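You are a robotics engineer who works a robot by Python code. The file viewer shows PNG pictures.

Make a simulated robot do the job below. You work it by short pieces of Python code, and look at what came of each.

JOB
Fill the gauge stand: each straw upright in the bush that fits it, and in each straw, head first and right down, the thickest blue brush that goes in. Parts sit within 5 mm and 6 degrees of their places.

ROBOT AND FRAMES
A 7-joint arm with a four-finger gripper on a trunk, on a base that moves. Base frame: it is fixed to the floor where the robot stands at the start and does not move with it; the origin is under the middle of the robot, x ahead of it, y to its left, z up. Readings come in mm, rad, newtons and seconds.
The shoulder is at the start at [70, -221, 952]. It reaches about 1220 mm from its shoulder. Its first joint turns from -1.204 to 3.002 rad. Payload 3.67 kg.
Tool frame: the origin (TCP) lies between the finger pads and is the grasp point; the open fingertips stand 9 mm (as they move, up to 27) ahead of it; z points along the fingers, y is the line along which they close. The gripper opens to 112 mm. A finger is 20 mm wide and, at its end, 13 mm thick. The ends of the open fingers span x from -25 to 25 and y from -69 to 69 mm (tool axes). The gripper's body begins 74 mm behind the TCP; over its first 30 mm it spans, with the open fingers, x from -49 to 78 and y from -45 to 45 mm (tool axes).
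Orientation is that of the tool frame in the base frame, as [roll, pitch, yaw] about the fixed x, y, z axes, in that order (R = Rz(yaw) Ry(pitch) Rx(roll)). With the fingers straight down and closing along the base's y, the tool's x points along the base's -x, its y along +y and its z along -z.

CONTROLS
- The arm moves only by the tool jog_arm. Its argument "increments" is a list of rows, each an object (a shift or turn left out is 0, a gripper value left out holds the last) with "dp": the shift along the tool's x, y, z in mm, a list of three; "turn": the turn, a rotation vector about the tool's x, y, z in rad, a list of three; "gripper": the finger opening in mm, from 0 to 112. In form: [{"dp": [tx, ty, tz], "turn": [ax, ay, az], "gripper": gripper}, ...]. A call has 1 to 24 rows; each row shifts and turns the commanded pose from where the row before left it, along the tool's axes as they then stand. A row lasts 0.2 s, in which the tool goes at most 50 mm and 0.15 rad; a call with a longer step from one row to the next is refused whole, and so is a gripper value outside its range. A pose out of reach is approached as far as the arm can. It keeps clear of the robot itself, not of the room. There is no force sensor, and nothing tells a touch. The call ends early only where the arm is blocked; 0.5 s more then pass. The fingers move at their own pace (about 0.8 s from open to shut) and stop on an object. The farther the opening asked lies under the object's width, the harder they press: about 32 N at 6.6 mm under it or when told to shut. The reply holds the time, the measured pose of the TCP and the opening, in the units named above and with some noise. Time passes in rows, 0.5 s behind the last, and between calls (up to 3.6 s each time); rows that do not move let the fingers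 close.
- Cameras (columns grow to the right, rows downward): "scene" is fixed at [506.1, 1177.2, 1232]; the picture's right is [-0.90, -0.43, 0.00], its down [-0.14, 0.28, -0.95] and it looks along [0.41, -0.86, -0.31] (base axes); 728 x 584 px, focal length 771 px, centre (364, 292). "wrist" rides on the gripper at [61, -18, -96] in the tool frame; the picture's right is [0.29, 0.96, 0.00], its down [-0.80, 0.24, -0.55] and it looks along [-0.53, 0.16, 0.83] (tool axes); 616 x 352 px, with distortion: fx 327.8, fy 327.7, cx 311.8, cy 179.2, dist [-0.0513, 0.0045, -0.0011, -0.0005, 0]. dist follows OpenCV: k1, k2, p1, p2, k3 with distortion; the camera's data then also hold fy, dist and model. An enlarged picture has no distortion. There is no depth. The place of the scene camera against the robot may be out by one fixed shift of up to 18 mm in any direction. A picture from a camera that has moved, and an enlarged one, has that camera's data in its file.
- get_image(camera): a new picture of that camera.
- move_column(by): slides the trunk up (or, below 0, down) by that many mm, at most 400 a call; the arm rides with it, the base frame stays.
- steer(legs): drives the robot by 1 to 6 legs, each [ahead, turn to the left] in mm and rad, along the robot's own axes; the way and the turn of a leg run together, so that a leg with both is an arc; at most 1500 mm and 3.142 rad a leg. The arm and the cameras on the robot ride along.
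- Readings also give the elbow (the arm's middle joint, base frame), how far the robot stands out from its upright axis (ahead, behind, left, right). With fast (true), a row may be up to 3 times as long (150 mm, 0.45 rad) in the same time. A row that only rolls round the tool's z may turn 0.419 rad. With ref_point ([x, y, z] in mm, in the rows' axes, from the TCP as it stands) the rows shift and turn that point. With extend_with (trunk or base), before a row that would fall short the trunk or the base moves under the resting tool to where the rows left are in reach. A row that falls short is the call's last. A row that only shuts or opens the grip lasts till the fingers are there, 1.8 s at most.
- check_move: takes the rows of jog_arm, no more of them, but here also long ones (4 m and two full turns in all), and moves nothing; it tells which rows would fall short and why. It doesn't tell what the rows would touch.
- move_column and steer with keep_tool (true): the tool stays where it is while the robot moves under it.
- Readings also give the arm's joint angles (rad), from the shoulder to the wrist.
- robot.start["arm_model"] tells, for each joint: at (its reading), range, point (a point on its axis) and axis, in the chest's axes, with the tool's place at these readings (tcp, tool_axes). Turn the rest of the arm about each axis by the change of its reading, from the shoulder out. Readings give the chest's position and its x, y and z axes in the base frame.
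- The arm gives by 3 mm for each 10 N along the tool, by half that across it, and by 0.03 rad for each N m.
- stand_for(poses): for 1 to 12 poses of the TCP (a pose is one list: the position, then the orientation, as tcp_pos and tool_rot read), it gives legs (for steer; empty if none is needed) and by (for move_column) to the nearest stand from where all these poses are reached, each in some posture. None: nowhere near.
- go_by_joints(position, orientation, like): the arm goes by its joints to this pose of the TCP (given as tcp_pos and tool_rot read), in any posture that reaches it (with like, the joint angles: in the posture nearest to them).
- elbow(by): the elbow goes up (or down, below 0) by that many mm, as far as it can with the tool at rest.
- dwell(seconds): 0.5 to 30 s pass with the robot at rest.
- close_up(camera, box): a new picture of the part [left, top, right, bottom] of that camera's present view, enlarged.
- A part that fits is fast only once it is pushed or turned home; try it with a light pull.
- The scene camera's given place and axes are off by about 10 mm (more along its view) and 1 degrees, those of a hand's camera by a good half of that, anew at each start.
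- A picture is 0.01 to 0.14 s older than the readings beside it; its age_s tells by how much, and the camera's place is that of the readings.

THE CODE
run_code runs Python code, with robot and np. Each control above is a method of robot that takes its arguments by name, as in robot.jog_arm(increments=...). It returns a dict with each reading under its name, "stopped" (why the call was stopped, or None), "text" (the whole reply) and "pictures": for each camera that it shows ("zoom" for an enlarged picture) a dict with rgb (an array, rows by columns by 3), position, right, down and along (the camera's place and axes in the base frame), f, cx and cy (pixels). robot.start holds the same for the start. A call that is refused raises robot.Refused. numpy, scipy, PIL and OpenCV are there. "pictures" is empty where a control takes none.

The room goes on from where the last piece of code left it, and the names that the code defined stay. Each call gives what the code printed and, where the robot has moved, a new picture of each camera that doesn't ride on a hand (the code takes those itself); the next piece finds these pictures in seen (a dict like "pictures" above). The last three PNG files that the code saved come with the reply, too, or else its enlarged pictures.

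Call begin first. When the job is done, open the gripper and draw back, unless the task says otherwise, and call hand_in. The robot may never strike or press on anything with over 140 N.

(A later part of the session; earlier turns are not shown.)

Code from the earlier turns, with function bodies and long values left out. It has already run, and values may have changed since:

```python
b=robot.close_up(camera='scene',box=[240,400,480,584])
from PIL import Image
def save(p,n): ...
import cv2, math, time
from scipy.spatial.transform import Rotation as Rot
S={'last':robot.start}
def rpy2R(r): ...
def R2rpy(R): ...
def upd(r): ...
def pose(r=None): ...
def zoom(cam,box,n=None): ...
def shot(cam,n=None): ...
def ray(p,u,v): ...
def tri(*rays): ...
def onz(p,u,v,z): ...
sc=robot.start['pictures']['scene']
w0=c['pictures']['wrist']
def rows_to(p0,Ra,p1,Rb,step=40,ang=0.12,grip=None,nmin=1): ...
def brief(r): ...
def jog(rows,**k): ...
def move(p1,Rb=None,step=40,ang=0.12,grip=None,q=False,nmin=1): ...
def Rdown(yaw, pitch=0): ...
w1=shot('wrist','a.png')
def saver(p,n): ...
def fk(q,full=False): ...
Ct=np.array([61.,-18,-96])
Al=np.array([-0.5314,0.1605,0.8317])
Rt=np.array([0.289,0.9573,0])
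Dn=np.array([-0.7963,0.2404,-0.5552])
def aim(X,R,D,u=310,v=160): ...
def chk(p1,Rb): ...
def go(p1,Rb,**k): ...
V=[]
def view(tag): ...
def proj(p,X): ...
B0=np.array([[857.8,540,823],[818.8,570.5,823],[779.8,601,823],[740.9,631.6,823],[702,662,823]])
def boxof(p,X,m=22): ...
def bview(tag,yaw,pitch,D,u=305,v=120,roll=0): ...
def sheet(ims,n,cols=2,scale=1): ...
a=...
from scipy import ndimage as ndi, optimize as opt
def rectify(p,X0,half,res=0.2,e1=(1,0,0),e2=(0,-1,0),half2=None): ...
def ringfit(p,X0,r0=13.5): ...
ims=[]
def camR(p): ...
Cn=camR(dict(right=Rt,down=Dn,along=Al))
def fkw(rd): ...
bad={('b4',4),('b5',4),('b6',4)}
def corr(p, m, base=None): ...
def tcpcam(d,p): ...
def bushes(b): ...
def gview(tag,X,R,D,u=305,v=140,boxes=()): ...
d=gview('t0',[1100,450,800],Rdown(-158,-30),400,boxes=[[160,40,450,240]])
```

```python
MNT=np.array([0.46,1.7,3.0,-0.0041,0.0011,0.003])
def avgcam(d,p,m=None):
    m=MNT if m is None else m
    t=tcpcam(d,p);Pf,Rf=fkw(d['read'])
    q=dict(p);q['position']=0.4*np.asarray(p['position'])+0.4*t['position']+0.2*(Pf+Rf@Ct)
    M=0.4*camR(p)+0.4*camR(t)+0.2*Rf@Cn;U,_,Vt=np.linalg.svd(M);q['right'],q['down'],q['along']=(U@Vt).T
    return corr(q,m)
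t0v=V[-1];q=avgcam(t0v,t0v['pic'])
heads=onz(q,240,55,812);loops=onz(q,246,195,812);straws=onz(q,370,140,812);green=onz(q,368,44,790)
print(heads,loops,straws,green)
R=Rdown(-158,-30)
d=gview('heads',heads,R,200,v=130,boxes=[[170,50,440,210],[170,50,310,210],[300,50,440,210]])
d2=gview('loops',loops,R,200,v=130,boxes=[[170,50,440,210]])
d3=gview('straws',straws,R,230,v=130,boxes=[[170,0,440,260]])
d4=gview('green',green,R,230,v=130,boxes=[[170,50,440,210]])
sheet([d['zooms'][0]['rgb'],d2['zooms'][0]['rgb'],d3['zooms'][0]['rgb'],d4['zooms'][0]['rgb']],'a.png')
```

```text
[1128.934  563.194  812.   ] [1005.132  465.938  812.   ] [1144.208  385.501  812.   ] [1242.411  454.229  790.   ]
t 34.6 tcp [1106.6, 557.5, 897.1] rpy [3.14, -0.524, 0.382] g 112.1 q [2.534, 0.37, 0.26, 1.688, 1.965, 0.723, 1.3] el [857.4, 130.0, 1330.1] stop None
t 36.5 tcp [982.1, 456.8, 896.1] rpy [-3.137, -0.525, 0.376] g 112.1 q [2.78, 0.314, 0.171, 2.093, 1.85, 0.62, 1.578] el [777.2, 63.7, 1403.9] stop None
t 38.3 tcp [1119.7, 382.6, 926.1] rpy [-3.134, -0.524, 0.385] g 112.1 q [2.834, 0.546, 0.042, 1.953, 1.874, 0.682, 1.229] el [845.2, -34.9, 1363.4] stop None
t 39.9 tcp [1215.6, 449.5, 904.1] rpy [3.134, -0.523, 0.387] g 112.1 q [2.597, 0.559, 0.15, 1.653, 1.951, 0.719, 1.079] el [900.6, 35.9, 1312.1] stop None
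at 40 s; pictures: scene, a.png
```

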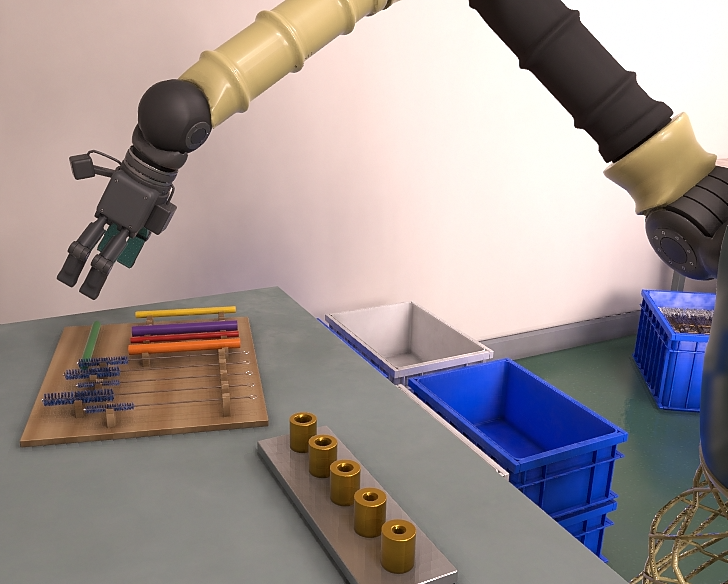

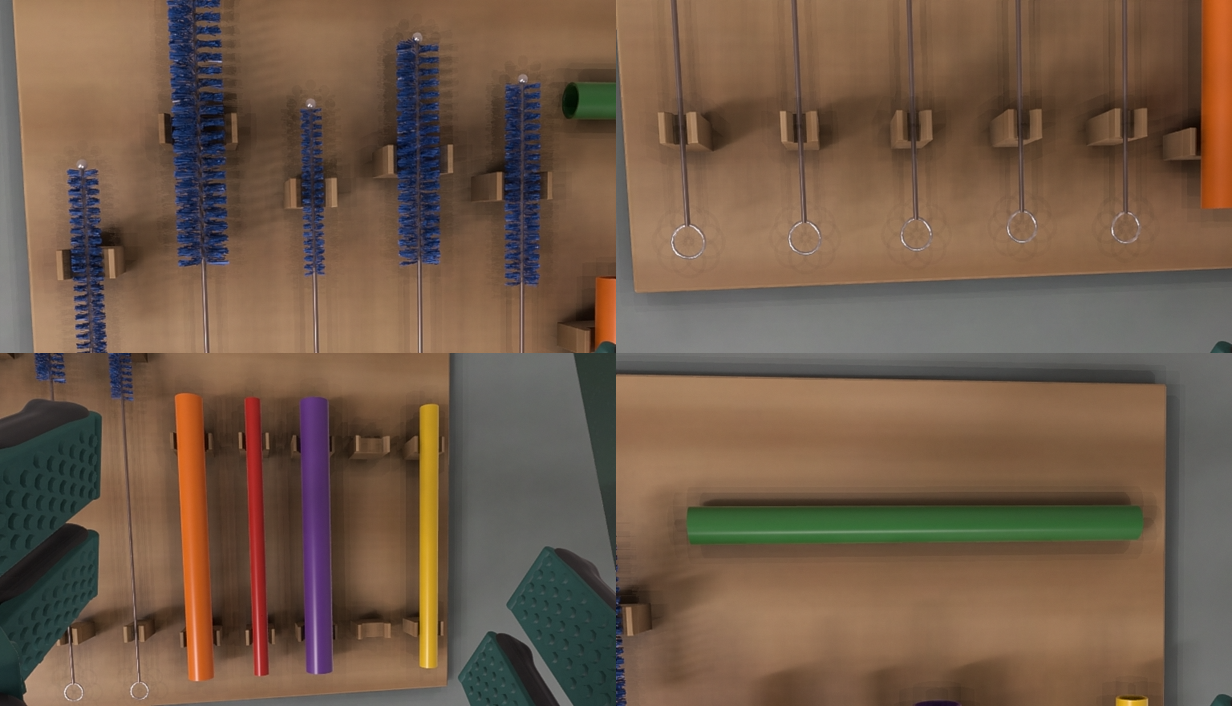

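```python
far=straws+72*np.array([np.cos(np.radians(39)),np.sin(np.radians(39)),0]);near=straws-72*np.array([np.cos(np.radians(39)),np.sin(np.radians(39)),0])
move(pose()[0]+[0,0,50])
d=gview('far',far,Rdown(-158,10),230,v=110,boxes=[[170,0,440,220],[200,60,400,160]])
move(pose()[0]+[0,0,50])
d2=gview('headsfar',heads,Rdown(-158,5),250,v=110,boxes=[[170,0,440,260]])
move(pose()[0]+[0,0,50])
d3=gview('side',(straws+heads)/2+[0,0,-10],Rdown(-68,0),330,v=130,boxes=[[160,0,450,260]])
sheet([x['zooms'][i]['rgb'] for x,i in ((d,0),(d,1),(d2,0),(d3,0)) if x],'a.png')
```

```text
t 41.4 tcp [1214.3, 449.6, 956.6] rpy [3.135, -0.526, 0.391] g 112.1 q [2.646, 0.571, 0.182, 1.623, 1.993, 0.798, 1.018] el [893.1, 16.0, 1324.5] stop None
t 43.0 tcp [1238.8, 447.5, 920.1] rpy [-3.135, 0.176, 0.38] g 112.1 q [2.279, 0.62, 0.436, 1.056, 2.496, 1.518, 0.539] el [969.1, 96.4, 1209.5] stop None
t 44.4 tcp [1238.7, 450.7, 968.8] rpy [-3.136, 0.171, 0.38] g 112.1 q [2.313, 0.588, 0.426, 0.998, 2.522, 1.588, 0.518] el [958.4, 99.2, 1224.7] stop None
t 46.3 tcp [1168.3, 577.8, 947.1] rpy [3.134, 0.092, 0.388] g 112.1 q [2.231, 0.452, 0.538, 1.002, 2.496, 1.485, 0.679] el [936.2, 178.2, 1214.1] stop None
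t 47.7 tcp [1167.3, 578.8, 996.7] rpy [3.134, 0.092, 0.387] g 112.1 q [2.253, 0.435, 0.555, 0.937, 2.501, 1.566, 0.665] el [928.7, 182.2, 1228.5] stop None
t 51.6 tcp [1091.3, 540.1, 1004.8] rpy [-3.141, -0.002, 1.951] g 112.1 q [2.347, 0.635, 0.791, 1.333, 2.213, 1.503, -0.602] el [954.5, 76.9, 1239.3] stop None
at 52 s; pictures: scene, a.png
```

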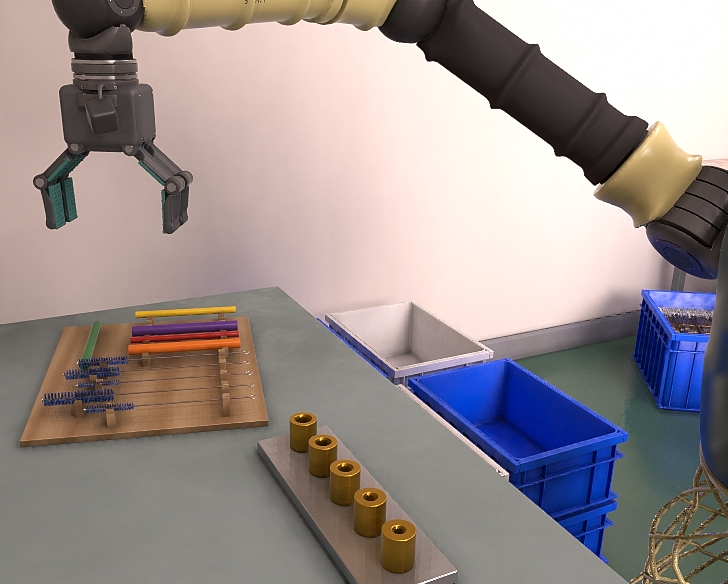

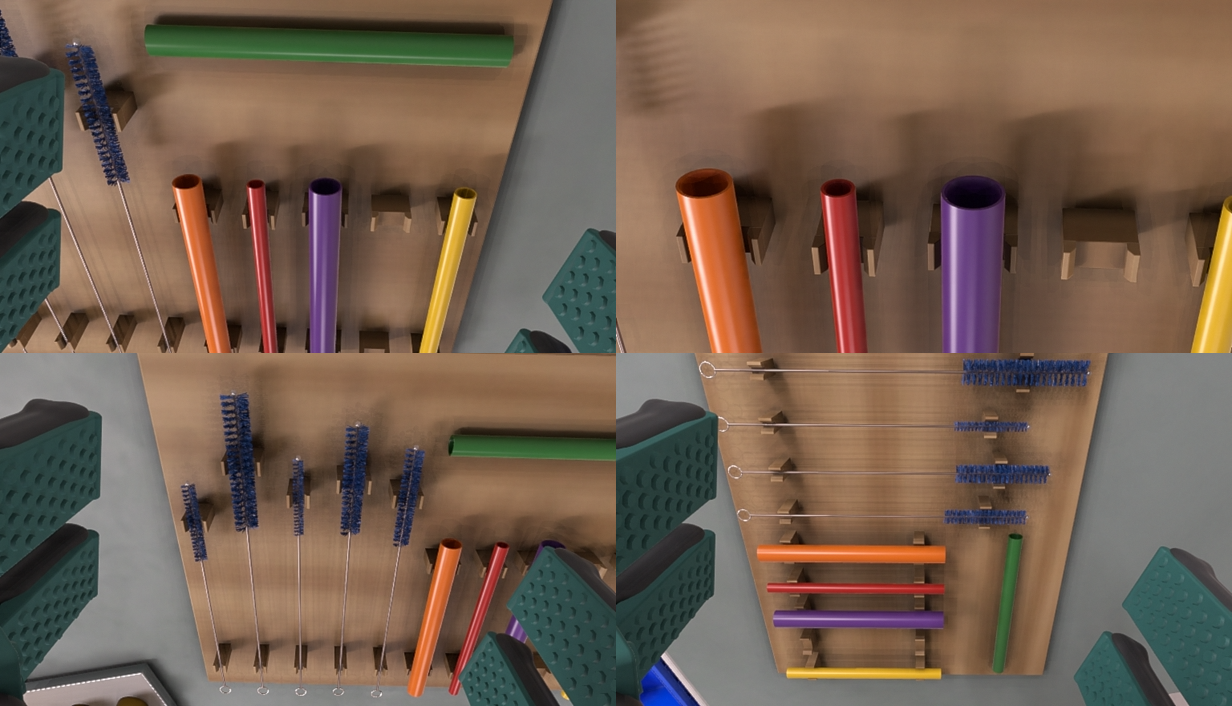

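```python
d=gview('near',near,Rdown(22,10),230,v=110,boxes=[[170,0,440,220],[200,60,400,160]])
move(pose()[0]+[0,0,40])
d2=gview('loopsnear',loops,Rdown(22,10),250,v=110,boxes=[[170,0,440,260]])
move(pose()[0]+[0,0,60])
d3=gview('standnear',B0[2],Rdown(35,25),280,v=110)
d3['zooms'].append(zoom('wrist',boxof(d3['pic'],B0,35)))
sheet([x['zooms'][i]['rgb'] for x,i in ((d,0),(d,1),(d2,0),(d3,0)) if x],'a.png')
```

```text
t 55.4 tcp [1052.1, 321.4, 922.5] rpy [3.138, 0.173, -2.756] g 112.1 q [2.545, 1.169, 0.792, 1.984, 1.772, 1.511, -1.932] el [989.9, -173.5, 1124.4] stop None
t 56.5 tcp [1051.6, 320.2, 964.5] rpy [3.139, 0.172, -2.76] g 112.1 q [2.583, 1.148, 0.817, 1.948, 1.82, 1.562, -1.951] el [986.6, -171.9, 1140.9] stop None
t 57.7 tcp [956.0, 443.4, 938.7] rpy [-3.135, 0.181, -2.753] g 112.1 q [2.447, 0.871, 0.873, 1.953, 1.888, 1.398, -1.737] el [977.9, -42.2, 1209.8] stop None
t 59.1 tcp [956.7, 444.5, 999.4] rpy [-3.142, 0.181, -2.752] g 112.1 q [2.501, 0.857, 0.908, 1.897, 1.955, 1.47, -1.778] el [969.5, -50.6, 1227.2] stop None
t 61.2 tcp [697.2, 535.6, 956.3] rpy [-3.14, 0.435, -2.527] g 112.1 q [2.489, 0.469, 1.049, 2.157, 1.812, 1.237, -1.353] el [874.5, 105.6, 1320.2] stop None
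at 62 s; pictures: scene, a.png
```

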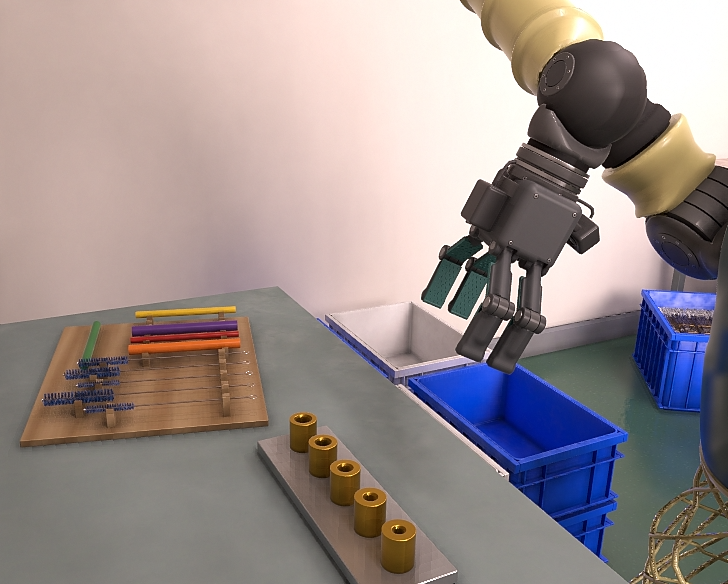

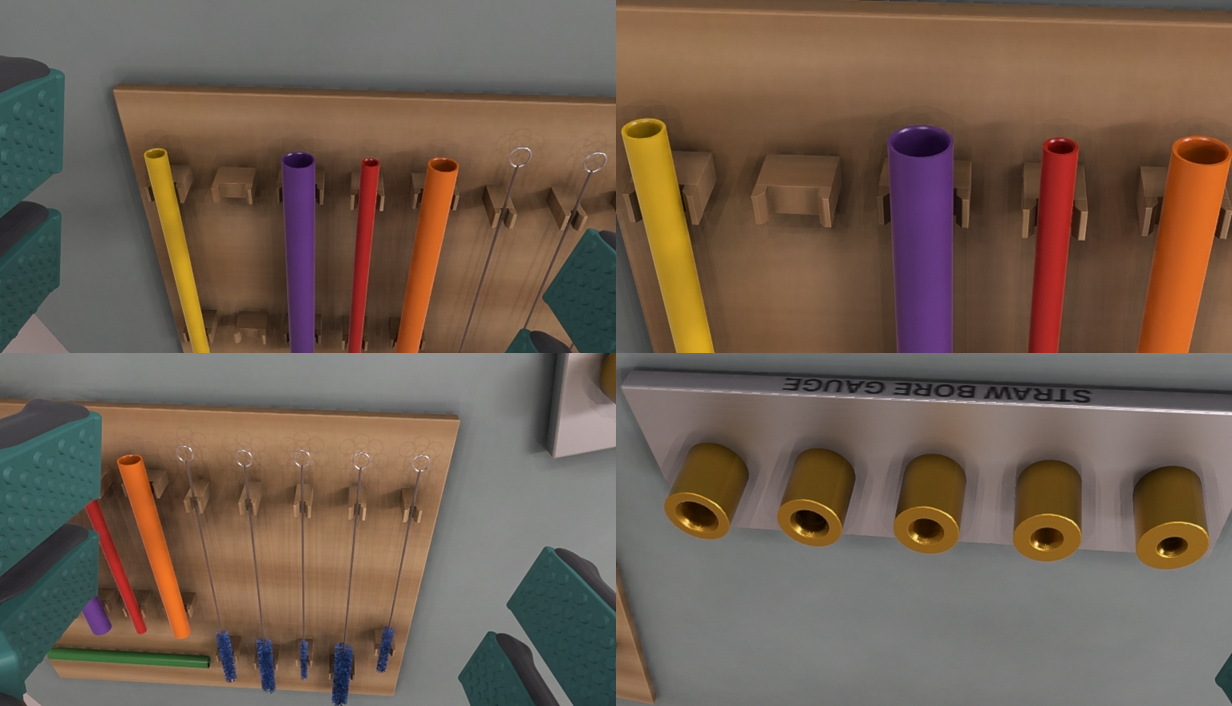

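```python
VD={d['tag']:d for d in V}
OBS=[]
def add(tag,zi,off,**pts):
    for k,uv in pts.items(): OBS.append((tag,zi,k,np.array(uv,float)-off+0.5,1.0))
add('t0',0,(0,0),L1=(112,305),L2=(160,304),L3=(207,302),L4=(253,298),L5=(298,297),NL=(89,322),NR=(521,300))
add('loops',0,(616,0),L1=(688,241),L2=(804,238),L3=(916,234),L4=(1022,227),L5=(1125,228),NL=(636,291))
add('heads',0,(0,0),T1=(81,164),T3=(311,103),T4=(417,37),T5=(523,78),gL=(570,101))
add('headsfar',0,(0,353),L1=(225,690),L2=(263,691),L3=(301,692),L4=(338,691),L5=(377,693),T1=(188,484),T2=(235,393),T3=(299,458),T4=(358,424),T5=(416,447),gL=(452,446),oF=(451,544),rF=(502,545))
add('side',0,(616,353),L2=(708,369),L3=(722,424),L4=(735,471),L5=(743,515),NR=(779,674),FR=(1044,675),gL=(1016,537))
add('near',0,(0,0),L5=(520,157),L4=(596,162),NR=(114,89),yN=(156,153),pN=(298,160),rN=(370,162),oN=(443,164))
add('loopsnear',0,(0,353),L5=(185,453),L4=(244,457),L3=(303,457),L2=(361,460),L1=(421,463),NL=(459,420),FL=(394,695),oN=(131,460))
add('far',0,(0,0),oF=(187,182),rF=(256,184),pF=(325,186),yF=(465,193),T5=(75,43),gL=(148,39),gR=(511,50))
add('straws',0,(0,353),oF=(188,395),rF=(253,399),pF=(314,399),yF=(429,406),oN=(201,679),rN=(262,674),pN=(319,672),yN=(429,666),NR=(447,686),L5=(139,690),L4=(73,691))
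add('green',0,(616,353),FR=(1166,384),gL=(690,525),gR=(1139,522))
SZ=[a['pictures']['zoom'],b['pictures']['zoom']]
add('scene',0,(0,0),L5=(596,237),L4=(597,261),L3=(604,287),L2=(609,315),L1=(613,345),T5=(188,263),T4=(155,291),T3=(186,316),T2=(103,353),T1=(205,376),NL=(650,402),FL=(48,454),FR=(157,175),NR=(602,150),oN=(581,215),oF=(314,231),yN=(571,133),yF=(330,146)) if isinstance(a,dict) else None
print(type(a),type(b))
```

```text
Traceback (most recent call last):
  File "code17", line 16, in <module>
    SZ=[a['pictures']['zoom'],b['pictures']['zoom']]
        ~^^^^^^^^^^^^
TypeError: tuple indices must be integers or slices, not str
at 62 s; pictures: none, as the robot has not moved
```

```python
SZ=[zoom('scene',[0,280,300,470]),zoom('scene',[275,395,425,545])]
add('scene',0,(0,0),L5=(596,237),L4=(597,261),L3=(604,287),L2=(609,315),L1=(613,345),T5=(188,263),T4=(155,291),T3=(186,316),T2=(103,353),T1=(205,376),NL=(650,402),FL=(48,454),FR=(157,175),NR=(602,150),oN=(581,215),oF=(314,231),yN=(571,133),yF=(330,146))
B1=bushes([779.7,607.7,824,2.488,50.15])
for d in V:
    for k,(uv,_,_) in d.get('rings',{}).items():
        if (d['tag'],k) not in bad: OBS.append((d['tag'],0,'B%d'%k,uv,0.4))
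ims=[]
d=VD['standnear'];q=avgcam(d,d['zooms'][0])
for k in range(5):
    X,rr_,s,vis=ringfit(q,B1[k]);ims.append(vis);print(X,rr_);OBS.append(('standnear',0,'B%d'%k,proj(q,X)[0],0.5))
for k,uv in enumerate([(303,418),(322,442),(345,467),(370,496),(398,529)]):
    X0=onz(sc,*uv,824);X,rr_,s,vis=ringfit(SZ[1],X0,14.3);ims.append(vis);print(X,rr_);OBS.append(('scene',1,'B%d'%k,proj(SZ[1],X)[0],0.7))
sheet(ims,'a.png',5,0.7)
def getp(tag,zi):
    if tag=='scene': return SZ[zi]
    d=VD[tag];return avgcam(d,d['zooms'][zi],np.zeros(6))
def BA(show=True):
    global MNT,SCM,PT,VN
    names=sorted({o[2] for o in OBS});tags=sorted({o[0] for o in OBS}-{'scene'})
    cams={(o[0],o[1]):getp(o[0],o[1]) for o in OBS}
    X0=[]
    for n in names:
        rs=[ray(corr(cams[o[0],o[1]],MNT),*o[3]) for o in OBS if o[2]==n and o[0]!='scene'];X0.append(tri(*rs)[0])
    nt=len(tags)
    grp={}
    for o in OBS: grp.setdefault((o[0],o[1]),[]).append(o)
    def res(x,det=False):
        m=x[:6];s=x[6:12];N=x[12:12+6*nt].reshape(-1,6);X=x[12+6*nt:].reshape(-1,3)
        o=[m[:3]/4,m[3:]/0.008,s[:3]/20,s[3:]/0.03,(N/[.45,.45,.45,.001,.001,.001]).ravel()]
        for key,os_ in grp.items():
            q=corr(cams[key],s if key[0]=='scene' else m+N[tags.index(key[0])])
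            e=proj(q,X[[names.index(t[2]) for t in os_]])-np.array([t[3] for t in os_])
            if det: print(key,{t[2]:tuple(np.round(ee,1).tolist()) for t,ee in zip(os_,e) if np.abs(ee).max()>1.5})
            o.append((e/np.array([t[4] for t in os_])[:,None]).ravel())
        return np.concatenate(o)
    s=opt.least_squares(res,np.r_[MNT,np.zeros(6+6*nt),np.ravel(X0)],x_scale='jac',loss='soft_l1',f_scale=2);x=s.x
    sd=np.sqrt(np.diag(np.linalg.inv(s.jac.T@s.jac)))
    MNT=x[:6];SCM=x[6:12];PT=dict(zip(names,x[12+6*nt:].reshape(-1,3)));VN=dict(zip(tags,x[12:12+6*nt].reshape(-1,6)))
    res(x,True);print(s.cost,len(s.fun)-len(x));print('mnt',MNT*[1,1,1,1e3,1e3,1e3],sd[:6]*[1,1,1,1e3,1e3,1e3]);print('scene',SCM*[1,1,1,1e3,1e3,1e3],sd[6:12]*[1,1,1,1e3,1e3,1e3])
    for n,e in zip(names,sd[12+6*nt:].reshape(-1,3)): print(n,PT[n],e)
BA()
```

```text
[858.385 547.456 824.   ] 14.007348213083976
[818.87 577.9  824.  ] 13.97087237508687
[779.303 608.427 824.   ] 13.985920742372713
[739.613 638.974 824.   ] 13.9807617757414
[699.875 669.598 824.   ] 13.977468882032886
[905.307 502.522 824.   ] 15.654426376064555
[860.08  538.959 824.   ] 15.547879096401429
[815.233 574.971 824.   ] 15.468093821368704
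[770.774 610.678 824.   ] 15.39817371466301
[726.76  646.144 824.   ] 15.355635875932581
('t0', 0) {}
('loops', 0) {}
('heads', 0) {}
('headsfar', 0) {}
('side', 0) {}
('near', 0) {}
('loopsnear', 0) {}
('far', 0) {}
('straws', 0) {'oF': (0.5, 1.8), 'oN': (-0.1, -2.9)}
('green', 0) {}
('scene', 0) {}
('b0', 0) {}
('b1', 0) {}
('b2', 0) {}
('b3', 0) {}
('b4', 0) {}
('b5', 0) {}
('b6', 0) {}
('standnear', 0) {}
('scene', 1) {}
42.41908026402491 181
mnt [ 1.234  1.37   2.547 -6.141 -2.334  1.102] [0.517 0.542 0.755 1.806 1.769 1.519]
scene [ 11.344   9.534  25.216 -25.844   2.535 -18.869] [1.729 1.951 2.354 2.235 2.047 2.723]
B0 [859.513 546.738 824.62 ] [0.273 0.327 0.656]
B1 [819.607 577.213 824.58 ] [0.224 0.238 0.649]
B2 [779.729 607.671 824.547] [0.215 0.217 0.646]
B3 [739.847 638.121 824.504] [0.246 0.276 0.645]
B4 [700.115 668.494 824.484] [0.309 0.393 0.653]
FL [1130.838  669.823  787.592] [0.944 0.816 0.986]
FR [1328.324  416.831  787.798] [0.873 0.698 1.224]
L1 [950.597 503.045 807.558] [0.357 0.417 0.733]
L2 [969.404 478.431 807.599] [0.346 0.372 0.737]
L3 [988.553 453.925 807.563] [0.357 0.354 0.767]
L4 [1008.455  430.352  807.602] [0.344 0.31  0.729]
L5 [1026.757  404.796  807.377] [0.364 0.307 0.733]
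NL [926.693 509.677 786.992] [0.39  0.465 0.754]
NR [1122.674  257.254  787.038] [0.61  0.588 1.028]
T1 [1093.573  613.456  808.124] [0.457 0.477 0.807]
T2 [1150.619  618.211  807.756] [0.601 0.553 0.908]
T3 [1144.493  574.11   808.323] [0.438 0.418 0.852]
T4 [1177.528  561.33   808.382] [0.464 0.416 0.883]
T5 [1187.872  529.713  808.364] [0.412 0.359 0.755]
gL [1198.646  509.903  793.331] [0.374 0.342 0.833]
gR [1284.873  398.321  794.025] [0.507 0.778 1.527]
oF [1160.605  469.318  807.927] [0.438 0.414 0.761]
oN [1049.88   383.441  807.005] [0.478 0.39  0.825]
pF [1199.217  420.613  808.427] [0.501 0.474 0.988]
pN [1087.316  333.871  808.832] [0.553 0.46  1.17 ]
rF [1179.638  444.561  807.361] [0.459 0.432 0.9  ]
rN [1068.858  358.265  807.884] [0.507 0.464 1.165]
yF [1235.681  371.086  807.85 ] [0.485 0.567 0.828]
yN [1125.125  284.826  807.377] [0.62  0.545 0.98 ]
at 62 s; pictures: a.png
```

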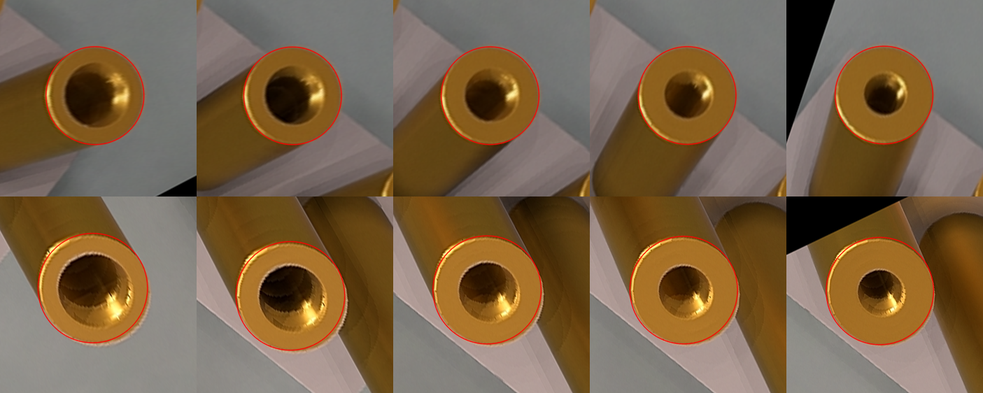

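```python
def cal(tag,zi=0):
    if tag=='scene': return corr(SZ[zi],SCM)
    d=VD[tag];p=d['zooms'][zi] if zi is not None else d['pic']
    return corr(avgcam(d,p,np.zeros(6)),MNT+VN.get(tag,0))
def unit(v): v=np.asarray(v,float);return v/np.linalg.norm(v)
EU=unit((PT['oF']-PT['oN']+PT['pF']-PT['pN']+PT['rF']-PT['rN']+PT['yF']-PT['yN'])*[1,1,0]);EV=np.array([-EU[1],EU[0],0]);print(EU,np.degrees(np.arctan2(EU[1],EU[0])))
for k in range(1,6):
    dd=PT['T%d'%k]-PT['L%d'%k];print('brush',k,np.linalg.norm(dd),np.degrees(np.arctan2(dd[1],dd[0])),PT['L%d'%k]@EU,PT['L%d'%k]@EV,PT['T%d'%k]@EV)
for s_ in 'orpy': 
    dd=PT[s_+'F']-PT[s_+'N'];print(s_,np.linalg.norm(dd),np.degrees(np.arctan2(dd[1],dd[0])),PT[s_+'N']@EU,PT[s_+'N']@EV)
dd=PT['gR']-PT['gL'];print(np.linalg.norm(dd),np.degrees(np.arctan2(dd[1],dd[0])))
def grid(im,res,step=10):
    im=im.copy();H,W=im.shape[:2]
    for x in np.arange(0,W*res,step): cv2.line(im,(int(x/res),0),(int(x/res),8),(255,255,255),1)
    for y in np.arange(0,H*res,step): cv2.line(im,(0,int(y/res)),(8,int(y/res)),(255,255,255),1)
    return im
Xh=(PT['T3']-EU*10);Xh[2]=807.8
Image.fromarray(grid(rectify(cal('heads',None),Xh,80,0.125,-EV,-EU,55),0.125)).save('a.png')
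Xs=(PT['pF']+PT['pN'])/2+EV*10;Xs[2]=807.8
Image.fromarray(grid(rectify(cal('straws',0),Xs,85,0.2,-EV,-EU,80),0.2)).save('b.png')
ims=[rectify(cal('b2'),PT['B%d'%k],16,0.125) for k in range(5)]+[rectify(cal('b3'),PT['B%d'%k],16,0.125) for k in range(5)]
sheet(ims,'c.png',5)
```

```text
[0.789 0.614 0.   ] 37.864611681954315
brush 1 180.64603829597223 37.67663230359335 1059.2296136058003 -186.33912579826216 -186.93179601786264
brush 2 228.86145462879182 37.64473321875351 1058.9687404060037 -217.31399204233207 -218.19226911514085
brush 3 196.88141306910794 37.62197809245408 1059.0442631578705 -248.41438108442827 -249.24811693720093
brush 4 213.8730336303943 37.76410515643469 1060.2870111551122 -279.2399921022851 -279.6151590286327
brush 5 203.87087885824928 37.78727075769661 1059.049897147026 -310.6489029182797 -310.92409548656445
o 140.12783314278641 37.79685826007202 1064.1965555820102 -341.7010832596644
r 140.42664073828522 37.91784810364585 1063.7262991520365 -373.22517445121844
p 141.58440349980108 37.7815762712392 1063.3257717800614 -403.8132366771877
y 140.22722282846388 37.96284314659165 1063.0704093066522 -465.7397609909711
141.01724126035884 -52.30432462065153
at 62 s; pictures: a.png, b.png, c.png
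```

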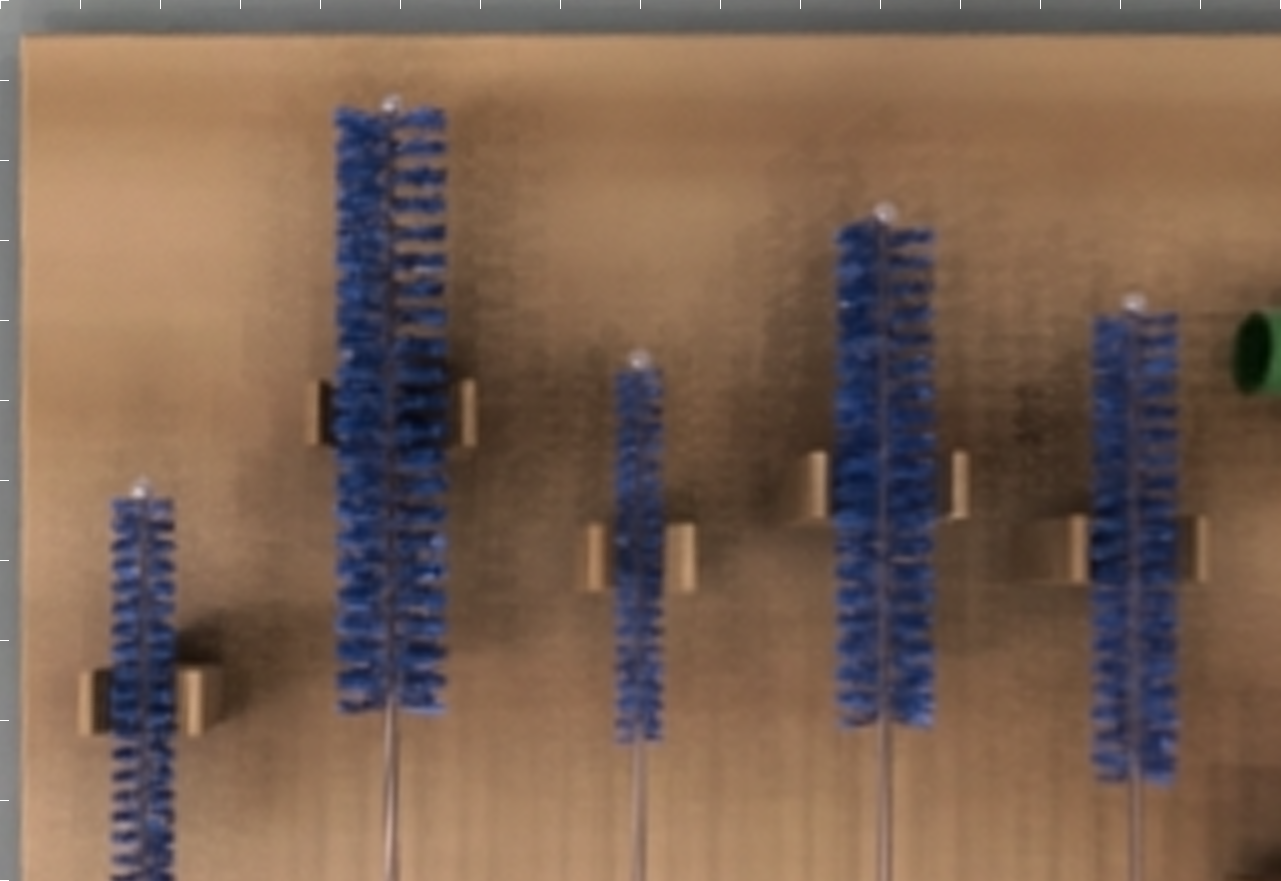

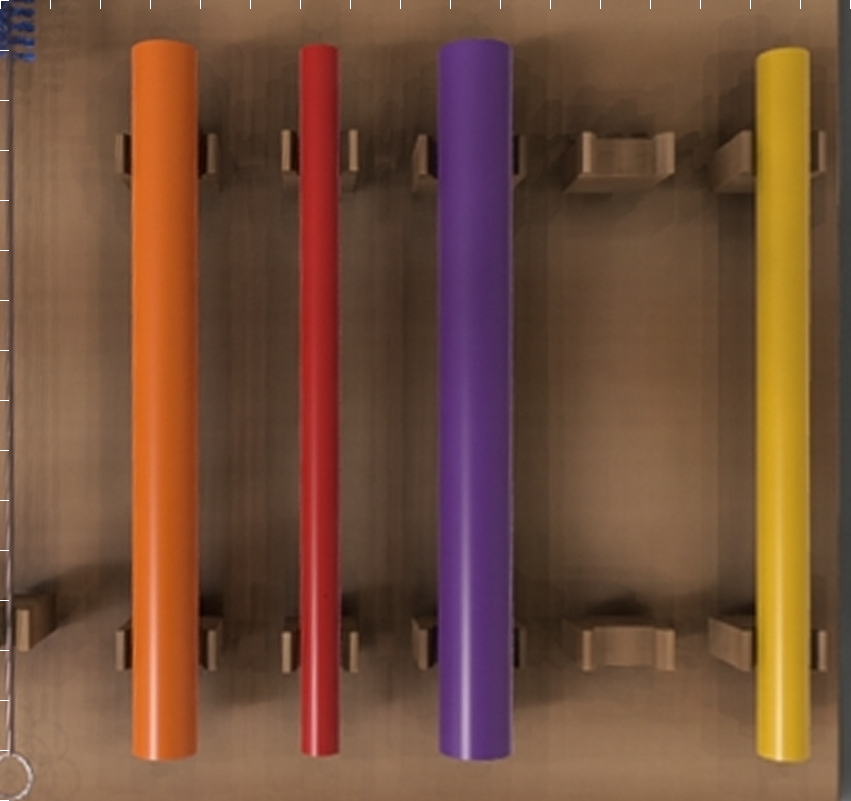

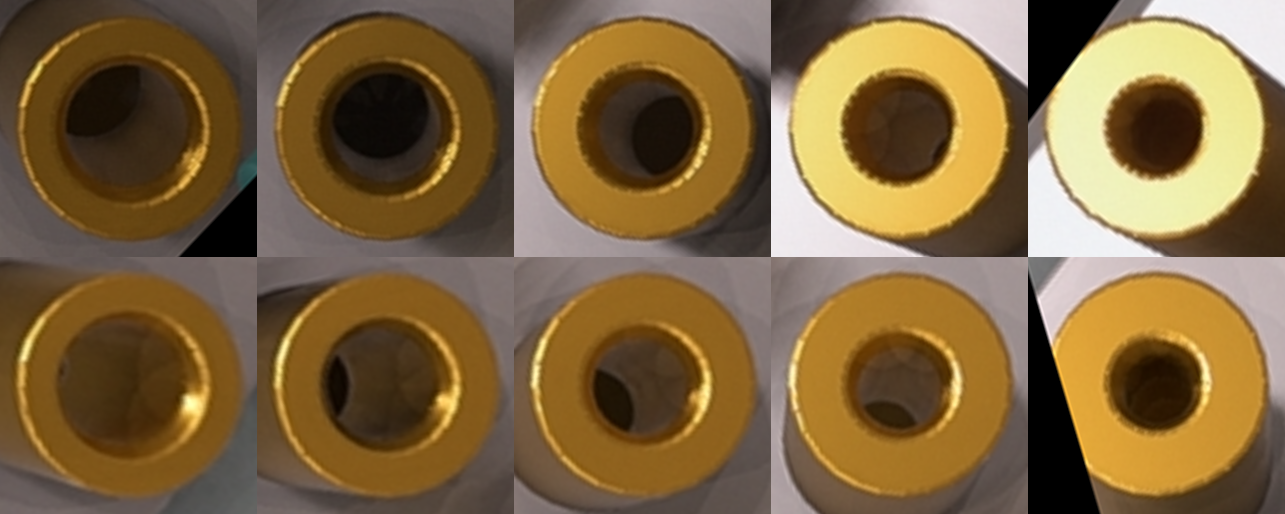

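```python
TU=np.array([np.cos(np.radians(52.6)),np.sin(np.radians(52.6)),0]);TV=np.array([-TU[1],TU[0],0]);EZ=np.array([0,0,1.])
for zz_ in (400,500,600):
    X=onz(w0,547,146,zz_);print(X,X@TU,X@TV)
for uv in ((150,160),(610,88)): X=onz(w1,*uv,775);print(X@TU,X@TV)
print(pose()[0]@TU,pose()[0]@TV)
Pl=TU*660+TV*(-120)+EZ*900;Rl=Rdown(10,22)
print(Pl,chk(Pl,Rl))
```

```text
[845.908 688.927 400.   ] 1061.0775257549064 -253.56390849796136
[819.412 594.205 500.   ] 969.7362465558028 -290.04706766154885
[792.916 499.483 600.   ] 878.3949673566993 -326.5302268251363
770.2405144650586 -619.2701093427248
781.3513915204126 114.31045401691746
849.6564273937034 -229.14887167203838
[496.198 451.429 900.   ] every row is in reach
at 62 s; pictures: scene
```

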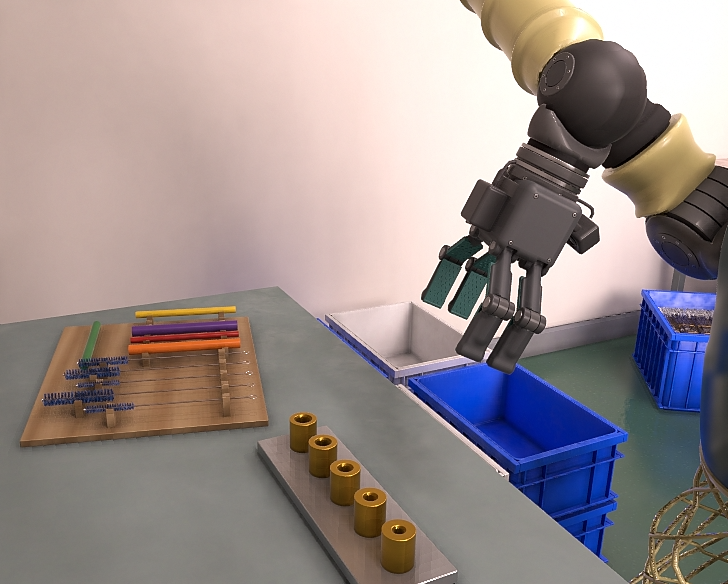

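```python
r=go(TU*670+TV*(-130)+EZ*860,Rdown(15,12))
d=view('shelf');saver(d['pic'],'a.png')
zz=zoom('wrist',[160,0,460,230]);saver(zz,'b.png')
```

```text
t 64.1 tcp [509.0, 455.1, 857.8] rpy [-3.14, 0.211, -2.887] g 112.1 q [2.449, 0.213, 1.159, 2.314, 2.042, 1.101, -0.695] el [795.9, 217.4, 1338.6] stop None
at 64 s; pictures: scene, a.png, b.png
```

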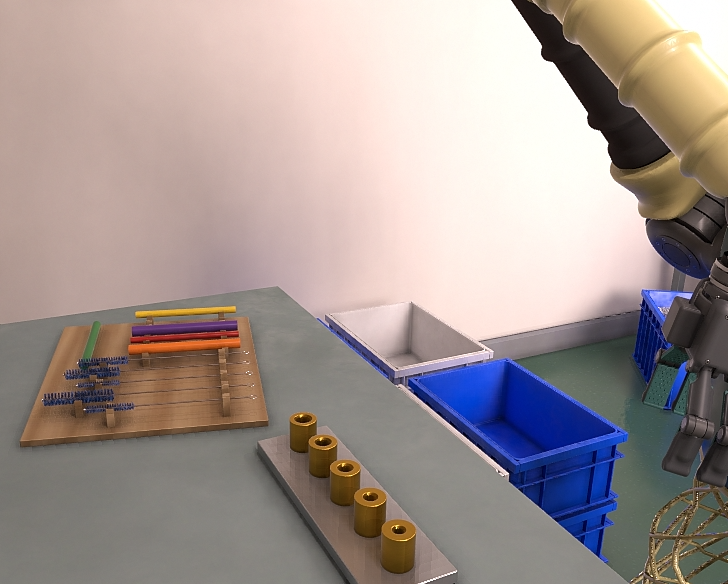

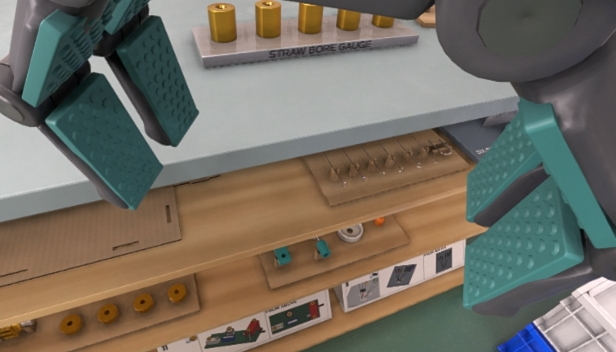

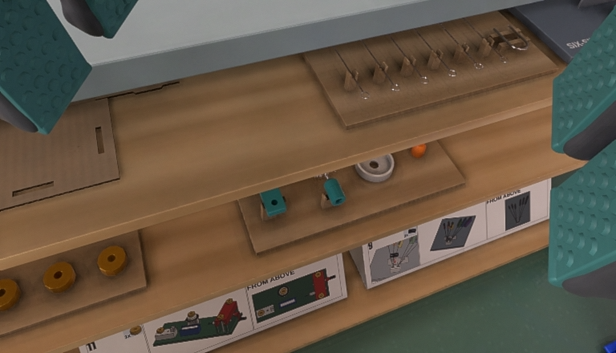

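```python
r=go(TU*650+TV*(-130)+EZ*860,Rdown(15,15))
r=go(TU*650+TV*(-130)+EZ*690,Rdown(15,20))
d=view('shelf2');saver(d['pic'],'a.png')
zz=zoom('wrist',[160,80,400,260]);saver(zz,'b.png')
```

```text
t 65.4 tcp [497.8, 436.8, 859.7] rpy [-3.141, 0.263, -2.877] g 112.1 q [2.485, 0.178, 1.182, 2.351, 2.037, 1.105, -0.635] el [773.0, 217.0, 1353.6] stop None
t 66.9 tcp [498.0, 435.9, 690.7] rpy [3.138, 0.35, -2.885] g 112.1 q [2.342, -0.115, 0.948, 2.384, 1.641, 0.915, -0.253] el [692.2, 350.2, 1296.0] stop None
at 67 s; pictures: scene, a.png, b.png
```

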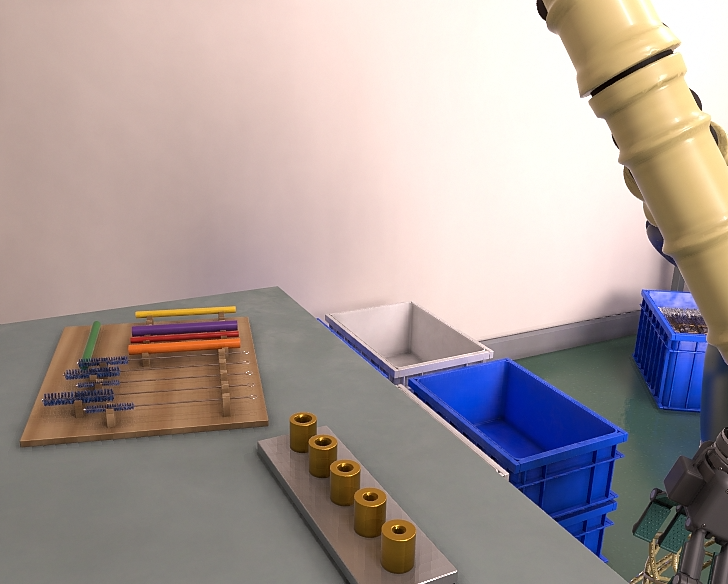

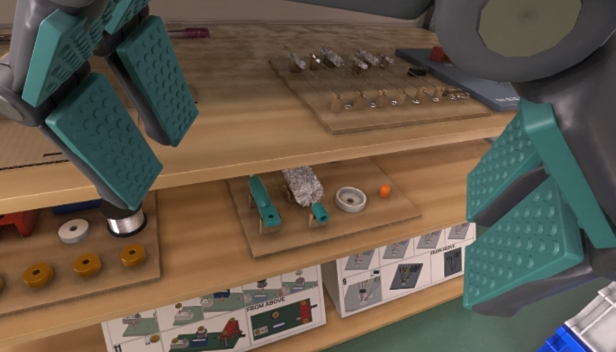

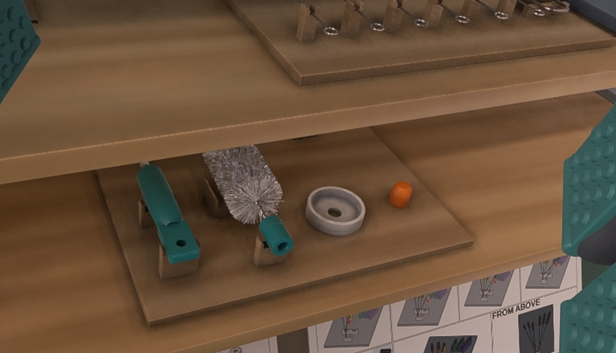

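```python
r=go(TU*650+TV*(-130)+EZ*980,Rdown(15,10))
def zat(X,half,cam='wrist',p=None):
    p=p or (corr(shot('wrist'),MNT) if cam=='wrist' else corr(sc,SCM))
    uv=proj(p,X)[0];H,W=p['rgb'].shape[:2];hx,hy=half,half*H/W
    uv=np.clip(uv,[hx,hy],[W-hx,H-hy])
    return zoom(cam,[uv[0]-hx,uv[1]-hy,uv[0]+hx,uv[1]+hy])
d=gview('near2',(PT['rN']+PT['pN'])/2,Rdown(22,25),200,v=70)
p=corr(d['pic'],MNT)
for k in 'orpy': d['zooms'].append(zat(PT[k+'N'],52,p=p))
sheet([z_['rgb'][::-1,::-1] for z_ in d['zooms']],'a.png')
```

```text
t 69.1 tcp [498.6, 439.7, 980.9] rpy [-3.138, 0.177, -2.876] g 112.1 q [2.539, 0.328, 1.314, 2.232, 2.267, 1.285, -0.845] el [813.9, 144.1, 1363.0] stop None
t 73.3 tcp [1046.4, 339.4, 896.8] rpy [3.138, 0.429, -2.764] g 112.1 q [2.517, 1.18, 0.787, 2.121, 1.482, 1.414, -1.761] el [993.2, -172.4, 1116.3] stop None
at 74 s; pictures: scene, a.png
```

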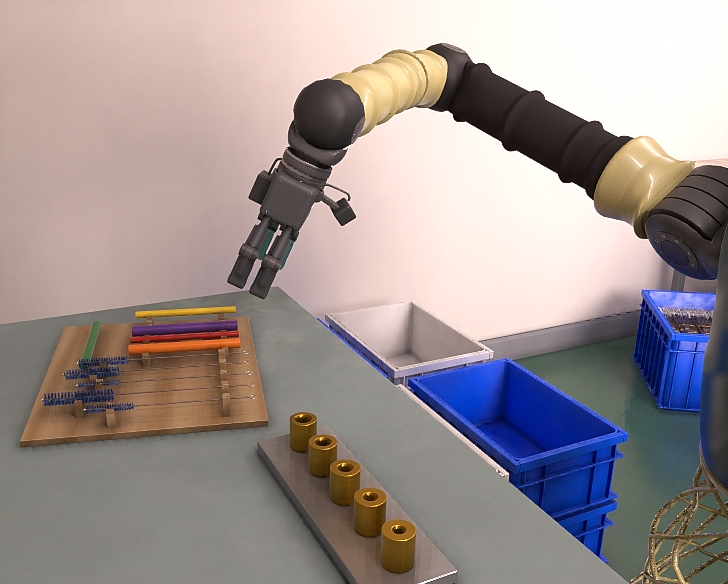

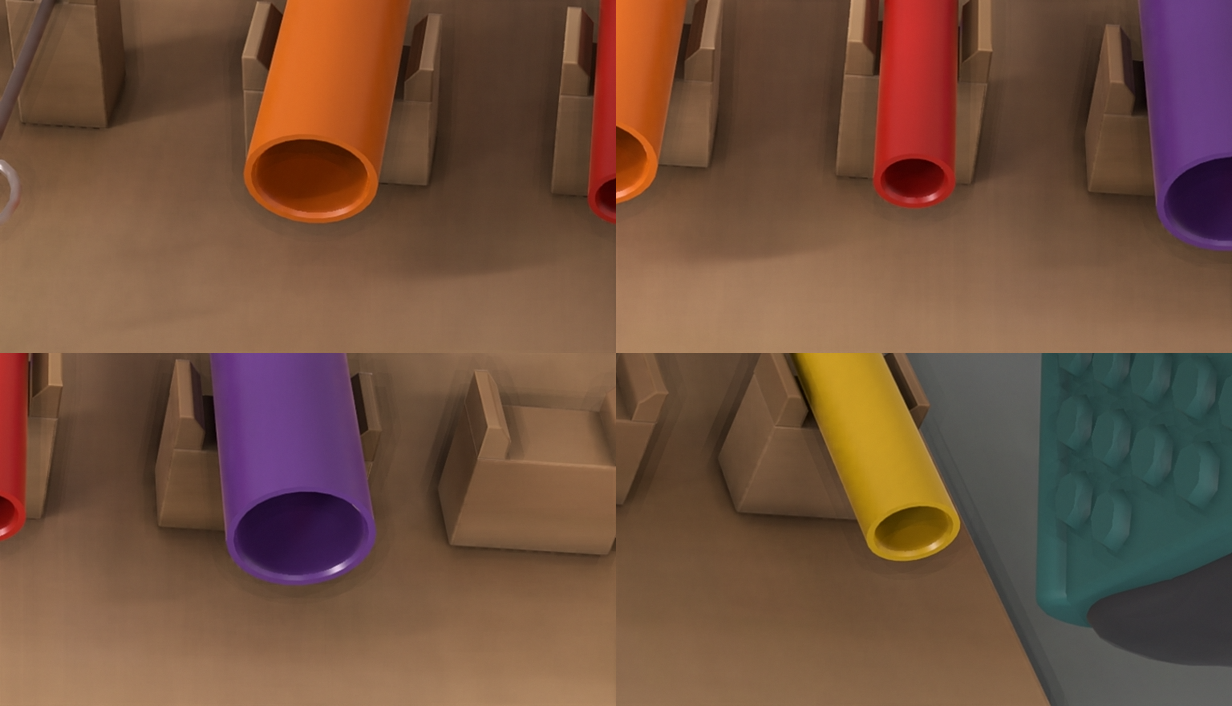

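```python
move(pose()[0]+[0,0,60])
GD=unit((PT['gR']-PT['gL'])*[1,1,0])
d=gview('gL',PT['gL'],Rdown(-68,15),215,v=70)
p=corr(d['pic'],MNT);d['zooms'].append(zat(PT['gL'],52,p=p))
for k in '54': d['zooms'].append(zat(PT['T'+k]-EU*20,70,p=p))
move(pose()[0]+[0,0,60])
d=gview('far2',(PT['rF']+PT['pF'])/2,Rdown(-158,15),215,v=70)
p=corr(d['pic'],MNT)
for k in 'orpy': d['zooms'].append(zat(PT[k+'F'],52,p=p))
move(pose()[0]+[0,0,60])
d=gview('gR',PT['gR'],Rdown(-248,15),215,v=70)
if d:
    p=corr(d['pic'],MNT);d['zooms'].append(zat(PT['gR'],52,p=p))
VD={d['tag']:d for d in V}
ims=[rectify(cal('near2',i),PT[k+'N'],10,0.08,-EV,-EZ) for i,k in enumerate('orpy')]+[rectify(cal('gL',0),PT['gL'],10,0.08,-EU,-EZ)]
ims+=[rectify(cal('far2',i),PT[k+'F'],10,0.08,-EV,-EZ) for i,k in enumerate('orpy')]
if 'gR' in VD: ims+=[rectify(cal('gR',0),PT['gR'],10,0.08,-EU,-EZ)]
sheet([grid(i,0.08,1) for i in ims],'a.png',5)
```

```text
t 74.7 tcp [1047.2, 340.4, 956.6] rpy [3.136, 0.429, -2.763] g 112.1 q [2.581, 1.155, 0.82, 2.075, 1.566, 1.475, -1.81] el [985.7, -174.0, 1141.0] stop None
t 78.0 tcp [1192.9, 533.4, 902.2] rpy [-3.139, 0.263, 1.954] g 112.1 q [2.114, 0.581, 0.822, 1.1, 1.991, 1.628, -0.728] el [980.2, 146.7, 1161.8] stop None
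t 80.0 tcp [1193.8, 533.1, 966.4] rpy [-3.141, 0.261, 1.961] g 112.1 q [2.161, 0.56, 0.836, 1.045, 2.005, 1.705, -0.768] el [972.9, 147.1, 1183.1] stop None
t 83.9 tcp [1213.6, 435.5, 914.3] rpy [3.138, 0.262, 0.381] g 112.1 q [2.208, 0.733, 0.695, 1.107, 2.323, 1.655, 0.656] el [994.6, 62.4, 1170.8] stop None
t 85.3 tcp [1213.3, 436.3, 973.9] rpy [3.14, 0.262, 0.383] g 112.1 q [2.25, 0.707, 0.709, 1.044, 2.339, 1.742, 0.646] el [988.6, 63.6, 1190.5] stop None
t 88.5 tcp [1287.6, 374.7, 905.2] rpy [3.141, 0.259, -1.191] g 112.1 q [2.409, 0.859, 0.419, 1.218, 2.449, 1.253, 2.037] el [989.6, -32.4, 1188.2] stop None
at 89 s; pictures: scene, a.png
```

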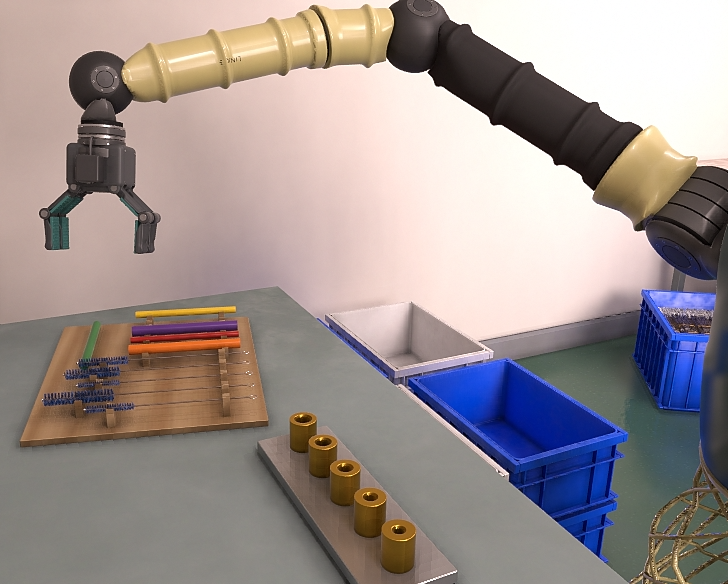

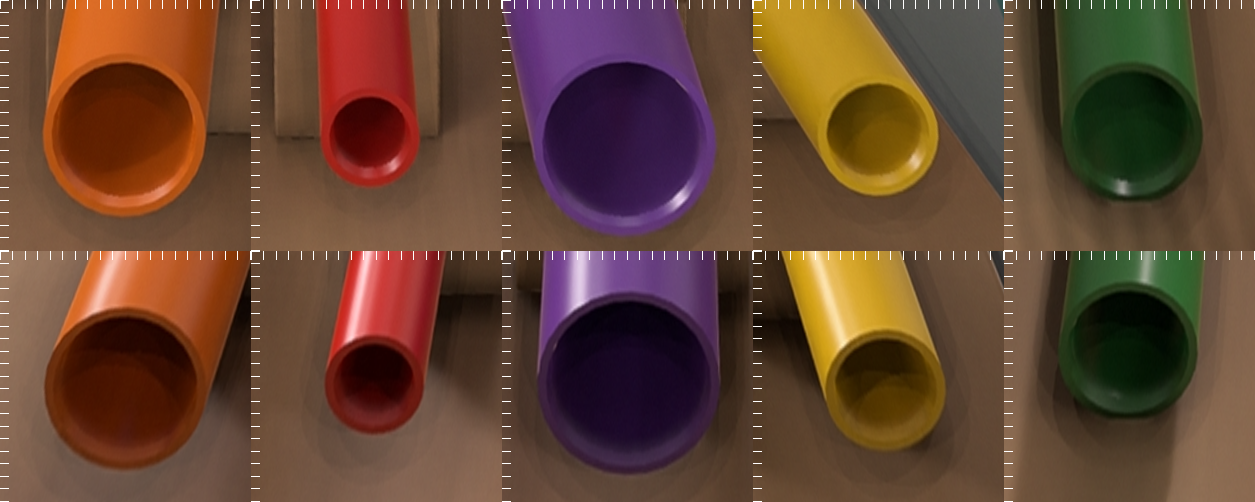

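```python
GC=(PT['gL']+PT['gR'])/2;gyaw=np.degrees(np.arctan2(GD[1],GD[0]))-180;print(gyaw,GC)
Rg=Rdown(gyaw)
r=go(GC+GD*15+EZ*100,Rg)
r=jog([{'gripper':11}]);r=upd(robot.dwell(seconds=0.5));brief(r)
def est(r=None,p=None):
    r=r or S['last'];p=p or shot('wrist')
    P,R=pose(r);Pf,Rf=fkw(r);Rc=camR(p)@Cn.T
    M=0.4*R+0.4*Rc+0.2*Rf;U,_,Vt=np.linalg.svd(M);Rm=U@Vt
    return 0.4*P+0.4*(np.asarray(p['position'])-Rm@Ct)+0.2*Pf,Rm
def mark(im,uvs,col=(255,0,0),r=4):
    im=np.ascontiguousarray(np.asarray(im).astype(np.uint8))
    for u,v in np.atleast_2d(uvs):
        u-=.5;v-=.5
        cv2.line(im,(int(round(u-r)),int(round(v))),(int(round(u+r)),int(round(v))),col,1);cv2.line(im,(int(round(u)),int(round(v-r))),(int(round(u)),int(round(v+r))),col,1)
    return im
w=shot('wrist');P,R=est(p=w);print(P)
zs=zat(P+R@[0,0,0],62,'scene');q=corr(zs,SCM)
pts=[P+R@[x,y,z_] for x in(-25,25) for y in(-5.5,5.5) for z_ in(0,27)]
Image.fromarray(mark(zs['rgb'],proj(q,pts))).save('a.png')
wq=dict(w);wq['position']=P+R@Ct;wq['right'],wq['down'],wq['along']=(R@Cn).T;wq=corr(wq,MNT)
Image.fromarray(mark(w['rgb'],proj(wq,pts),r=3)).resize((1232,704),Image.LANCZOS).save('b.png')
```

```text
-232.30432462065153 [1241.759  454.112  793.678]
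t 90.3 tcp [1252.1, 441.7, 892.3] rpy [-3.139, -0.001, -0.914] g 112.1 q [2.33, 0.674, 0.428, 1.208, 2.339, 1.306, 1.915] el [971.3, 61.3, 1214.6] stop None
t 92.1 tcp [1251.8, 441.5, 892.8] rpy [-3.14, 0.0, -0.921] g 11.3 q [2.332, 0.675, 0.428, 1.208, 2.342, 1.307, 1.92] el [971.8, 56.7, 1212.1] stop None
[1251.428  441.438  892.607]
at 92 s; pictures: scene, a.png, b.png
```

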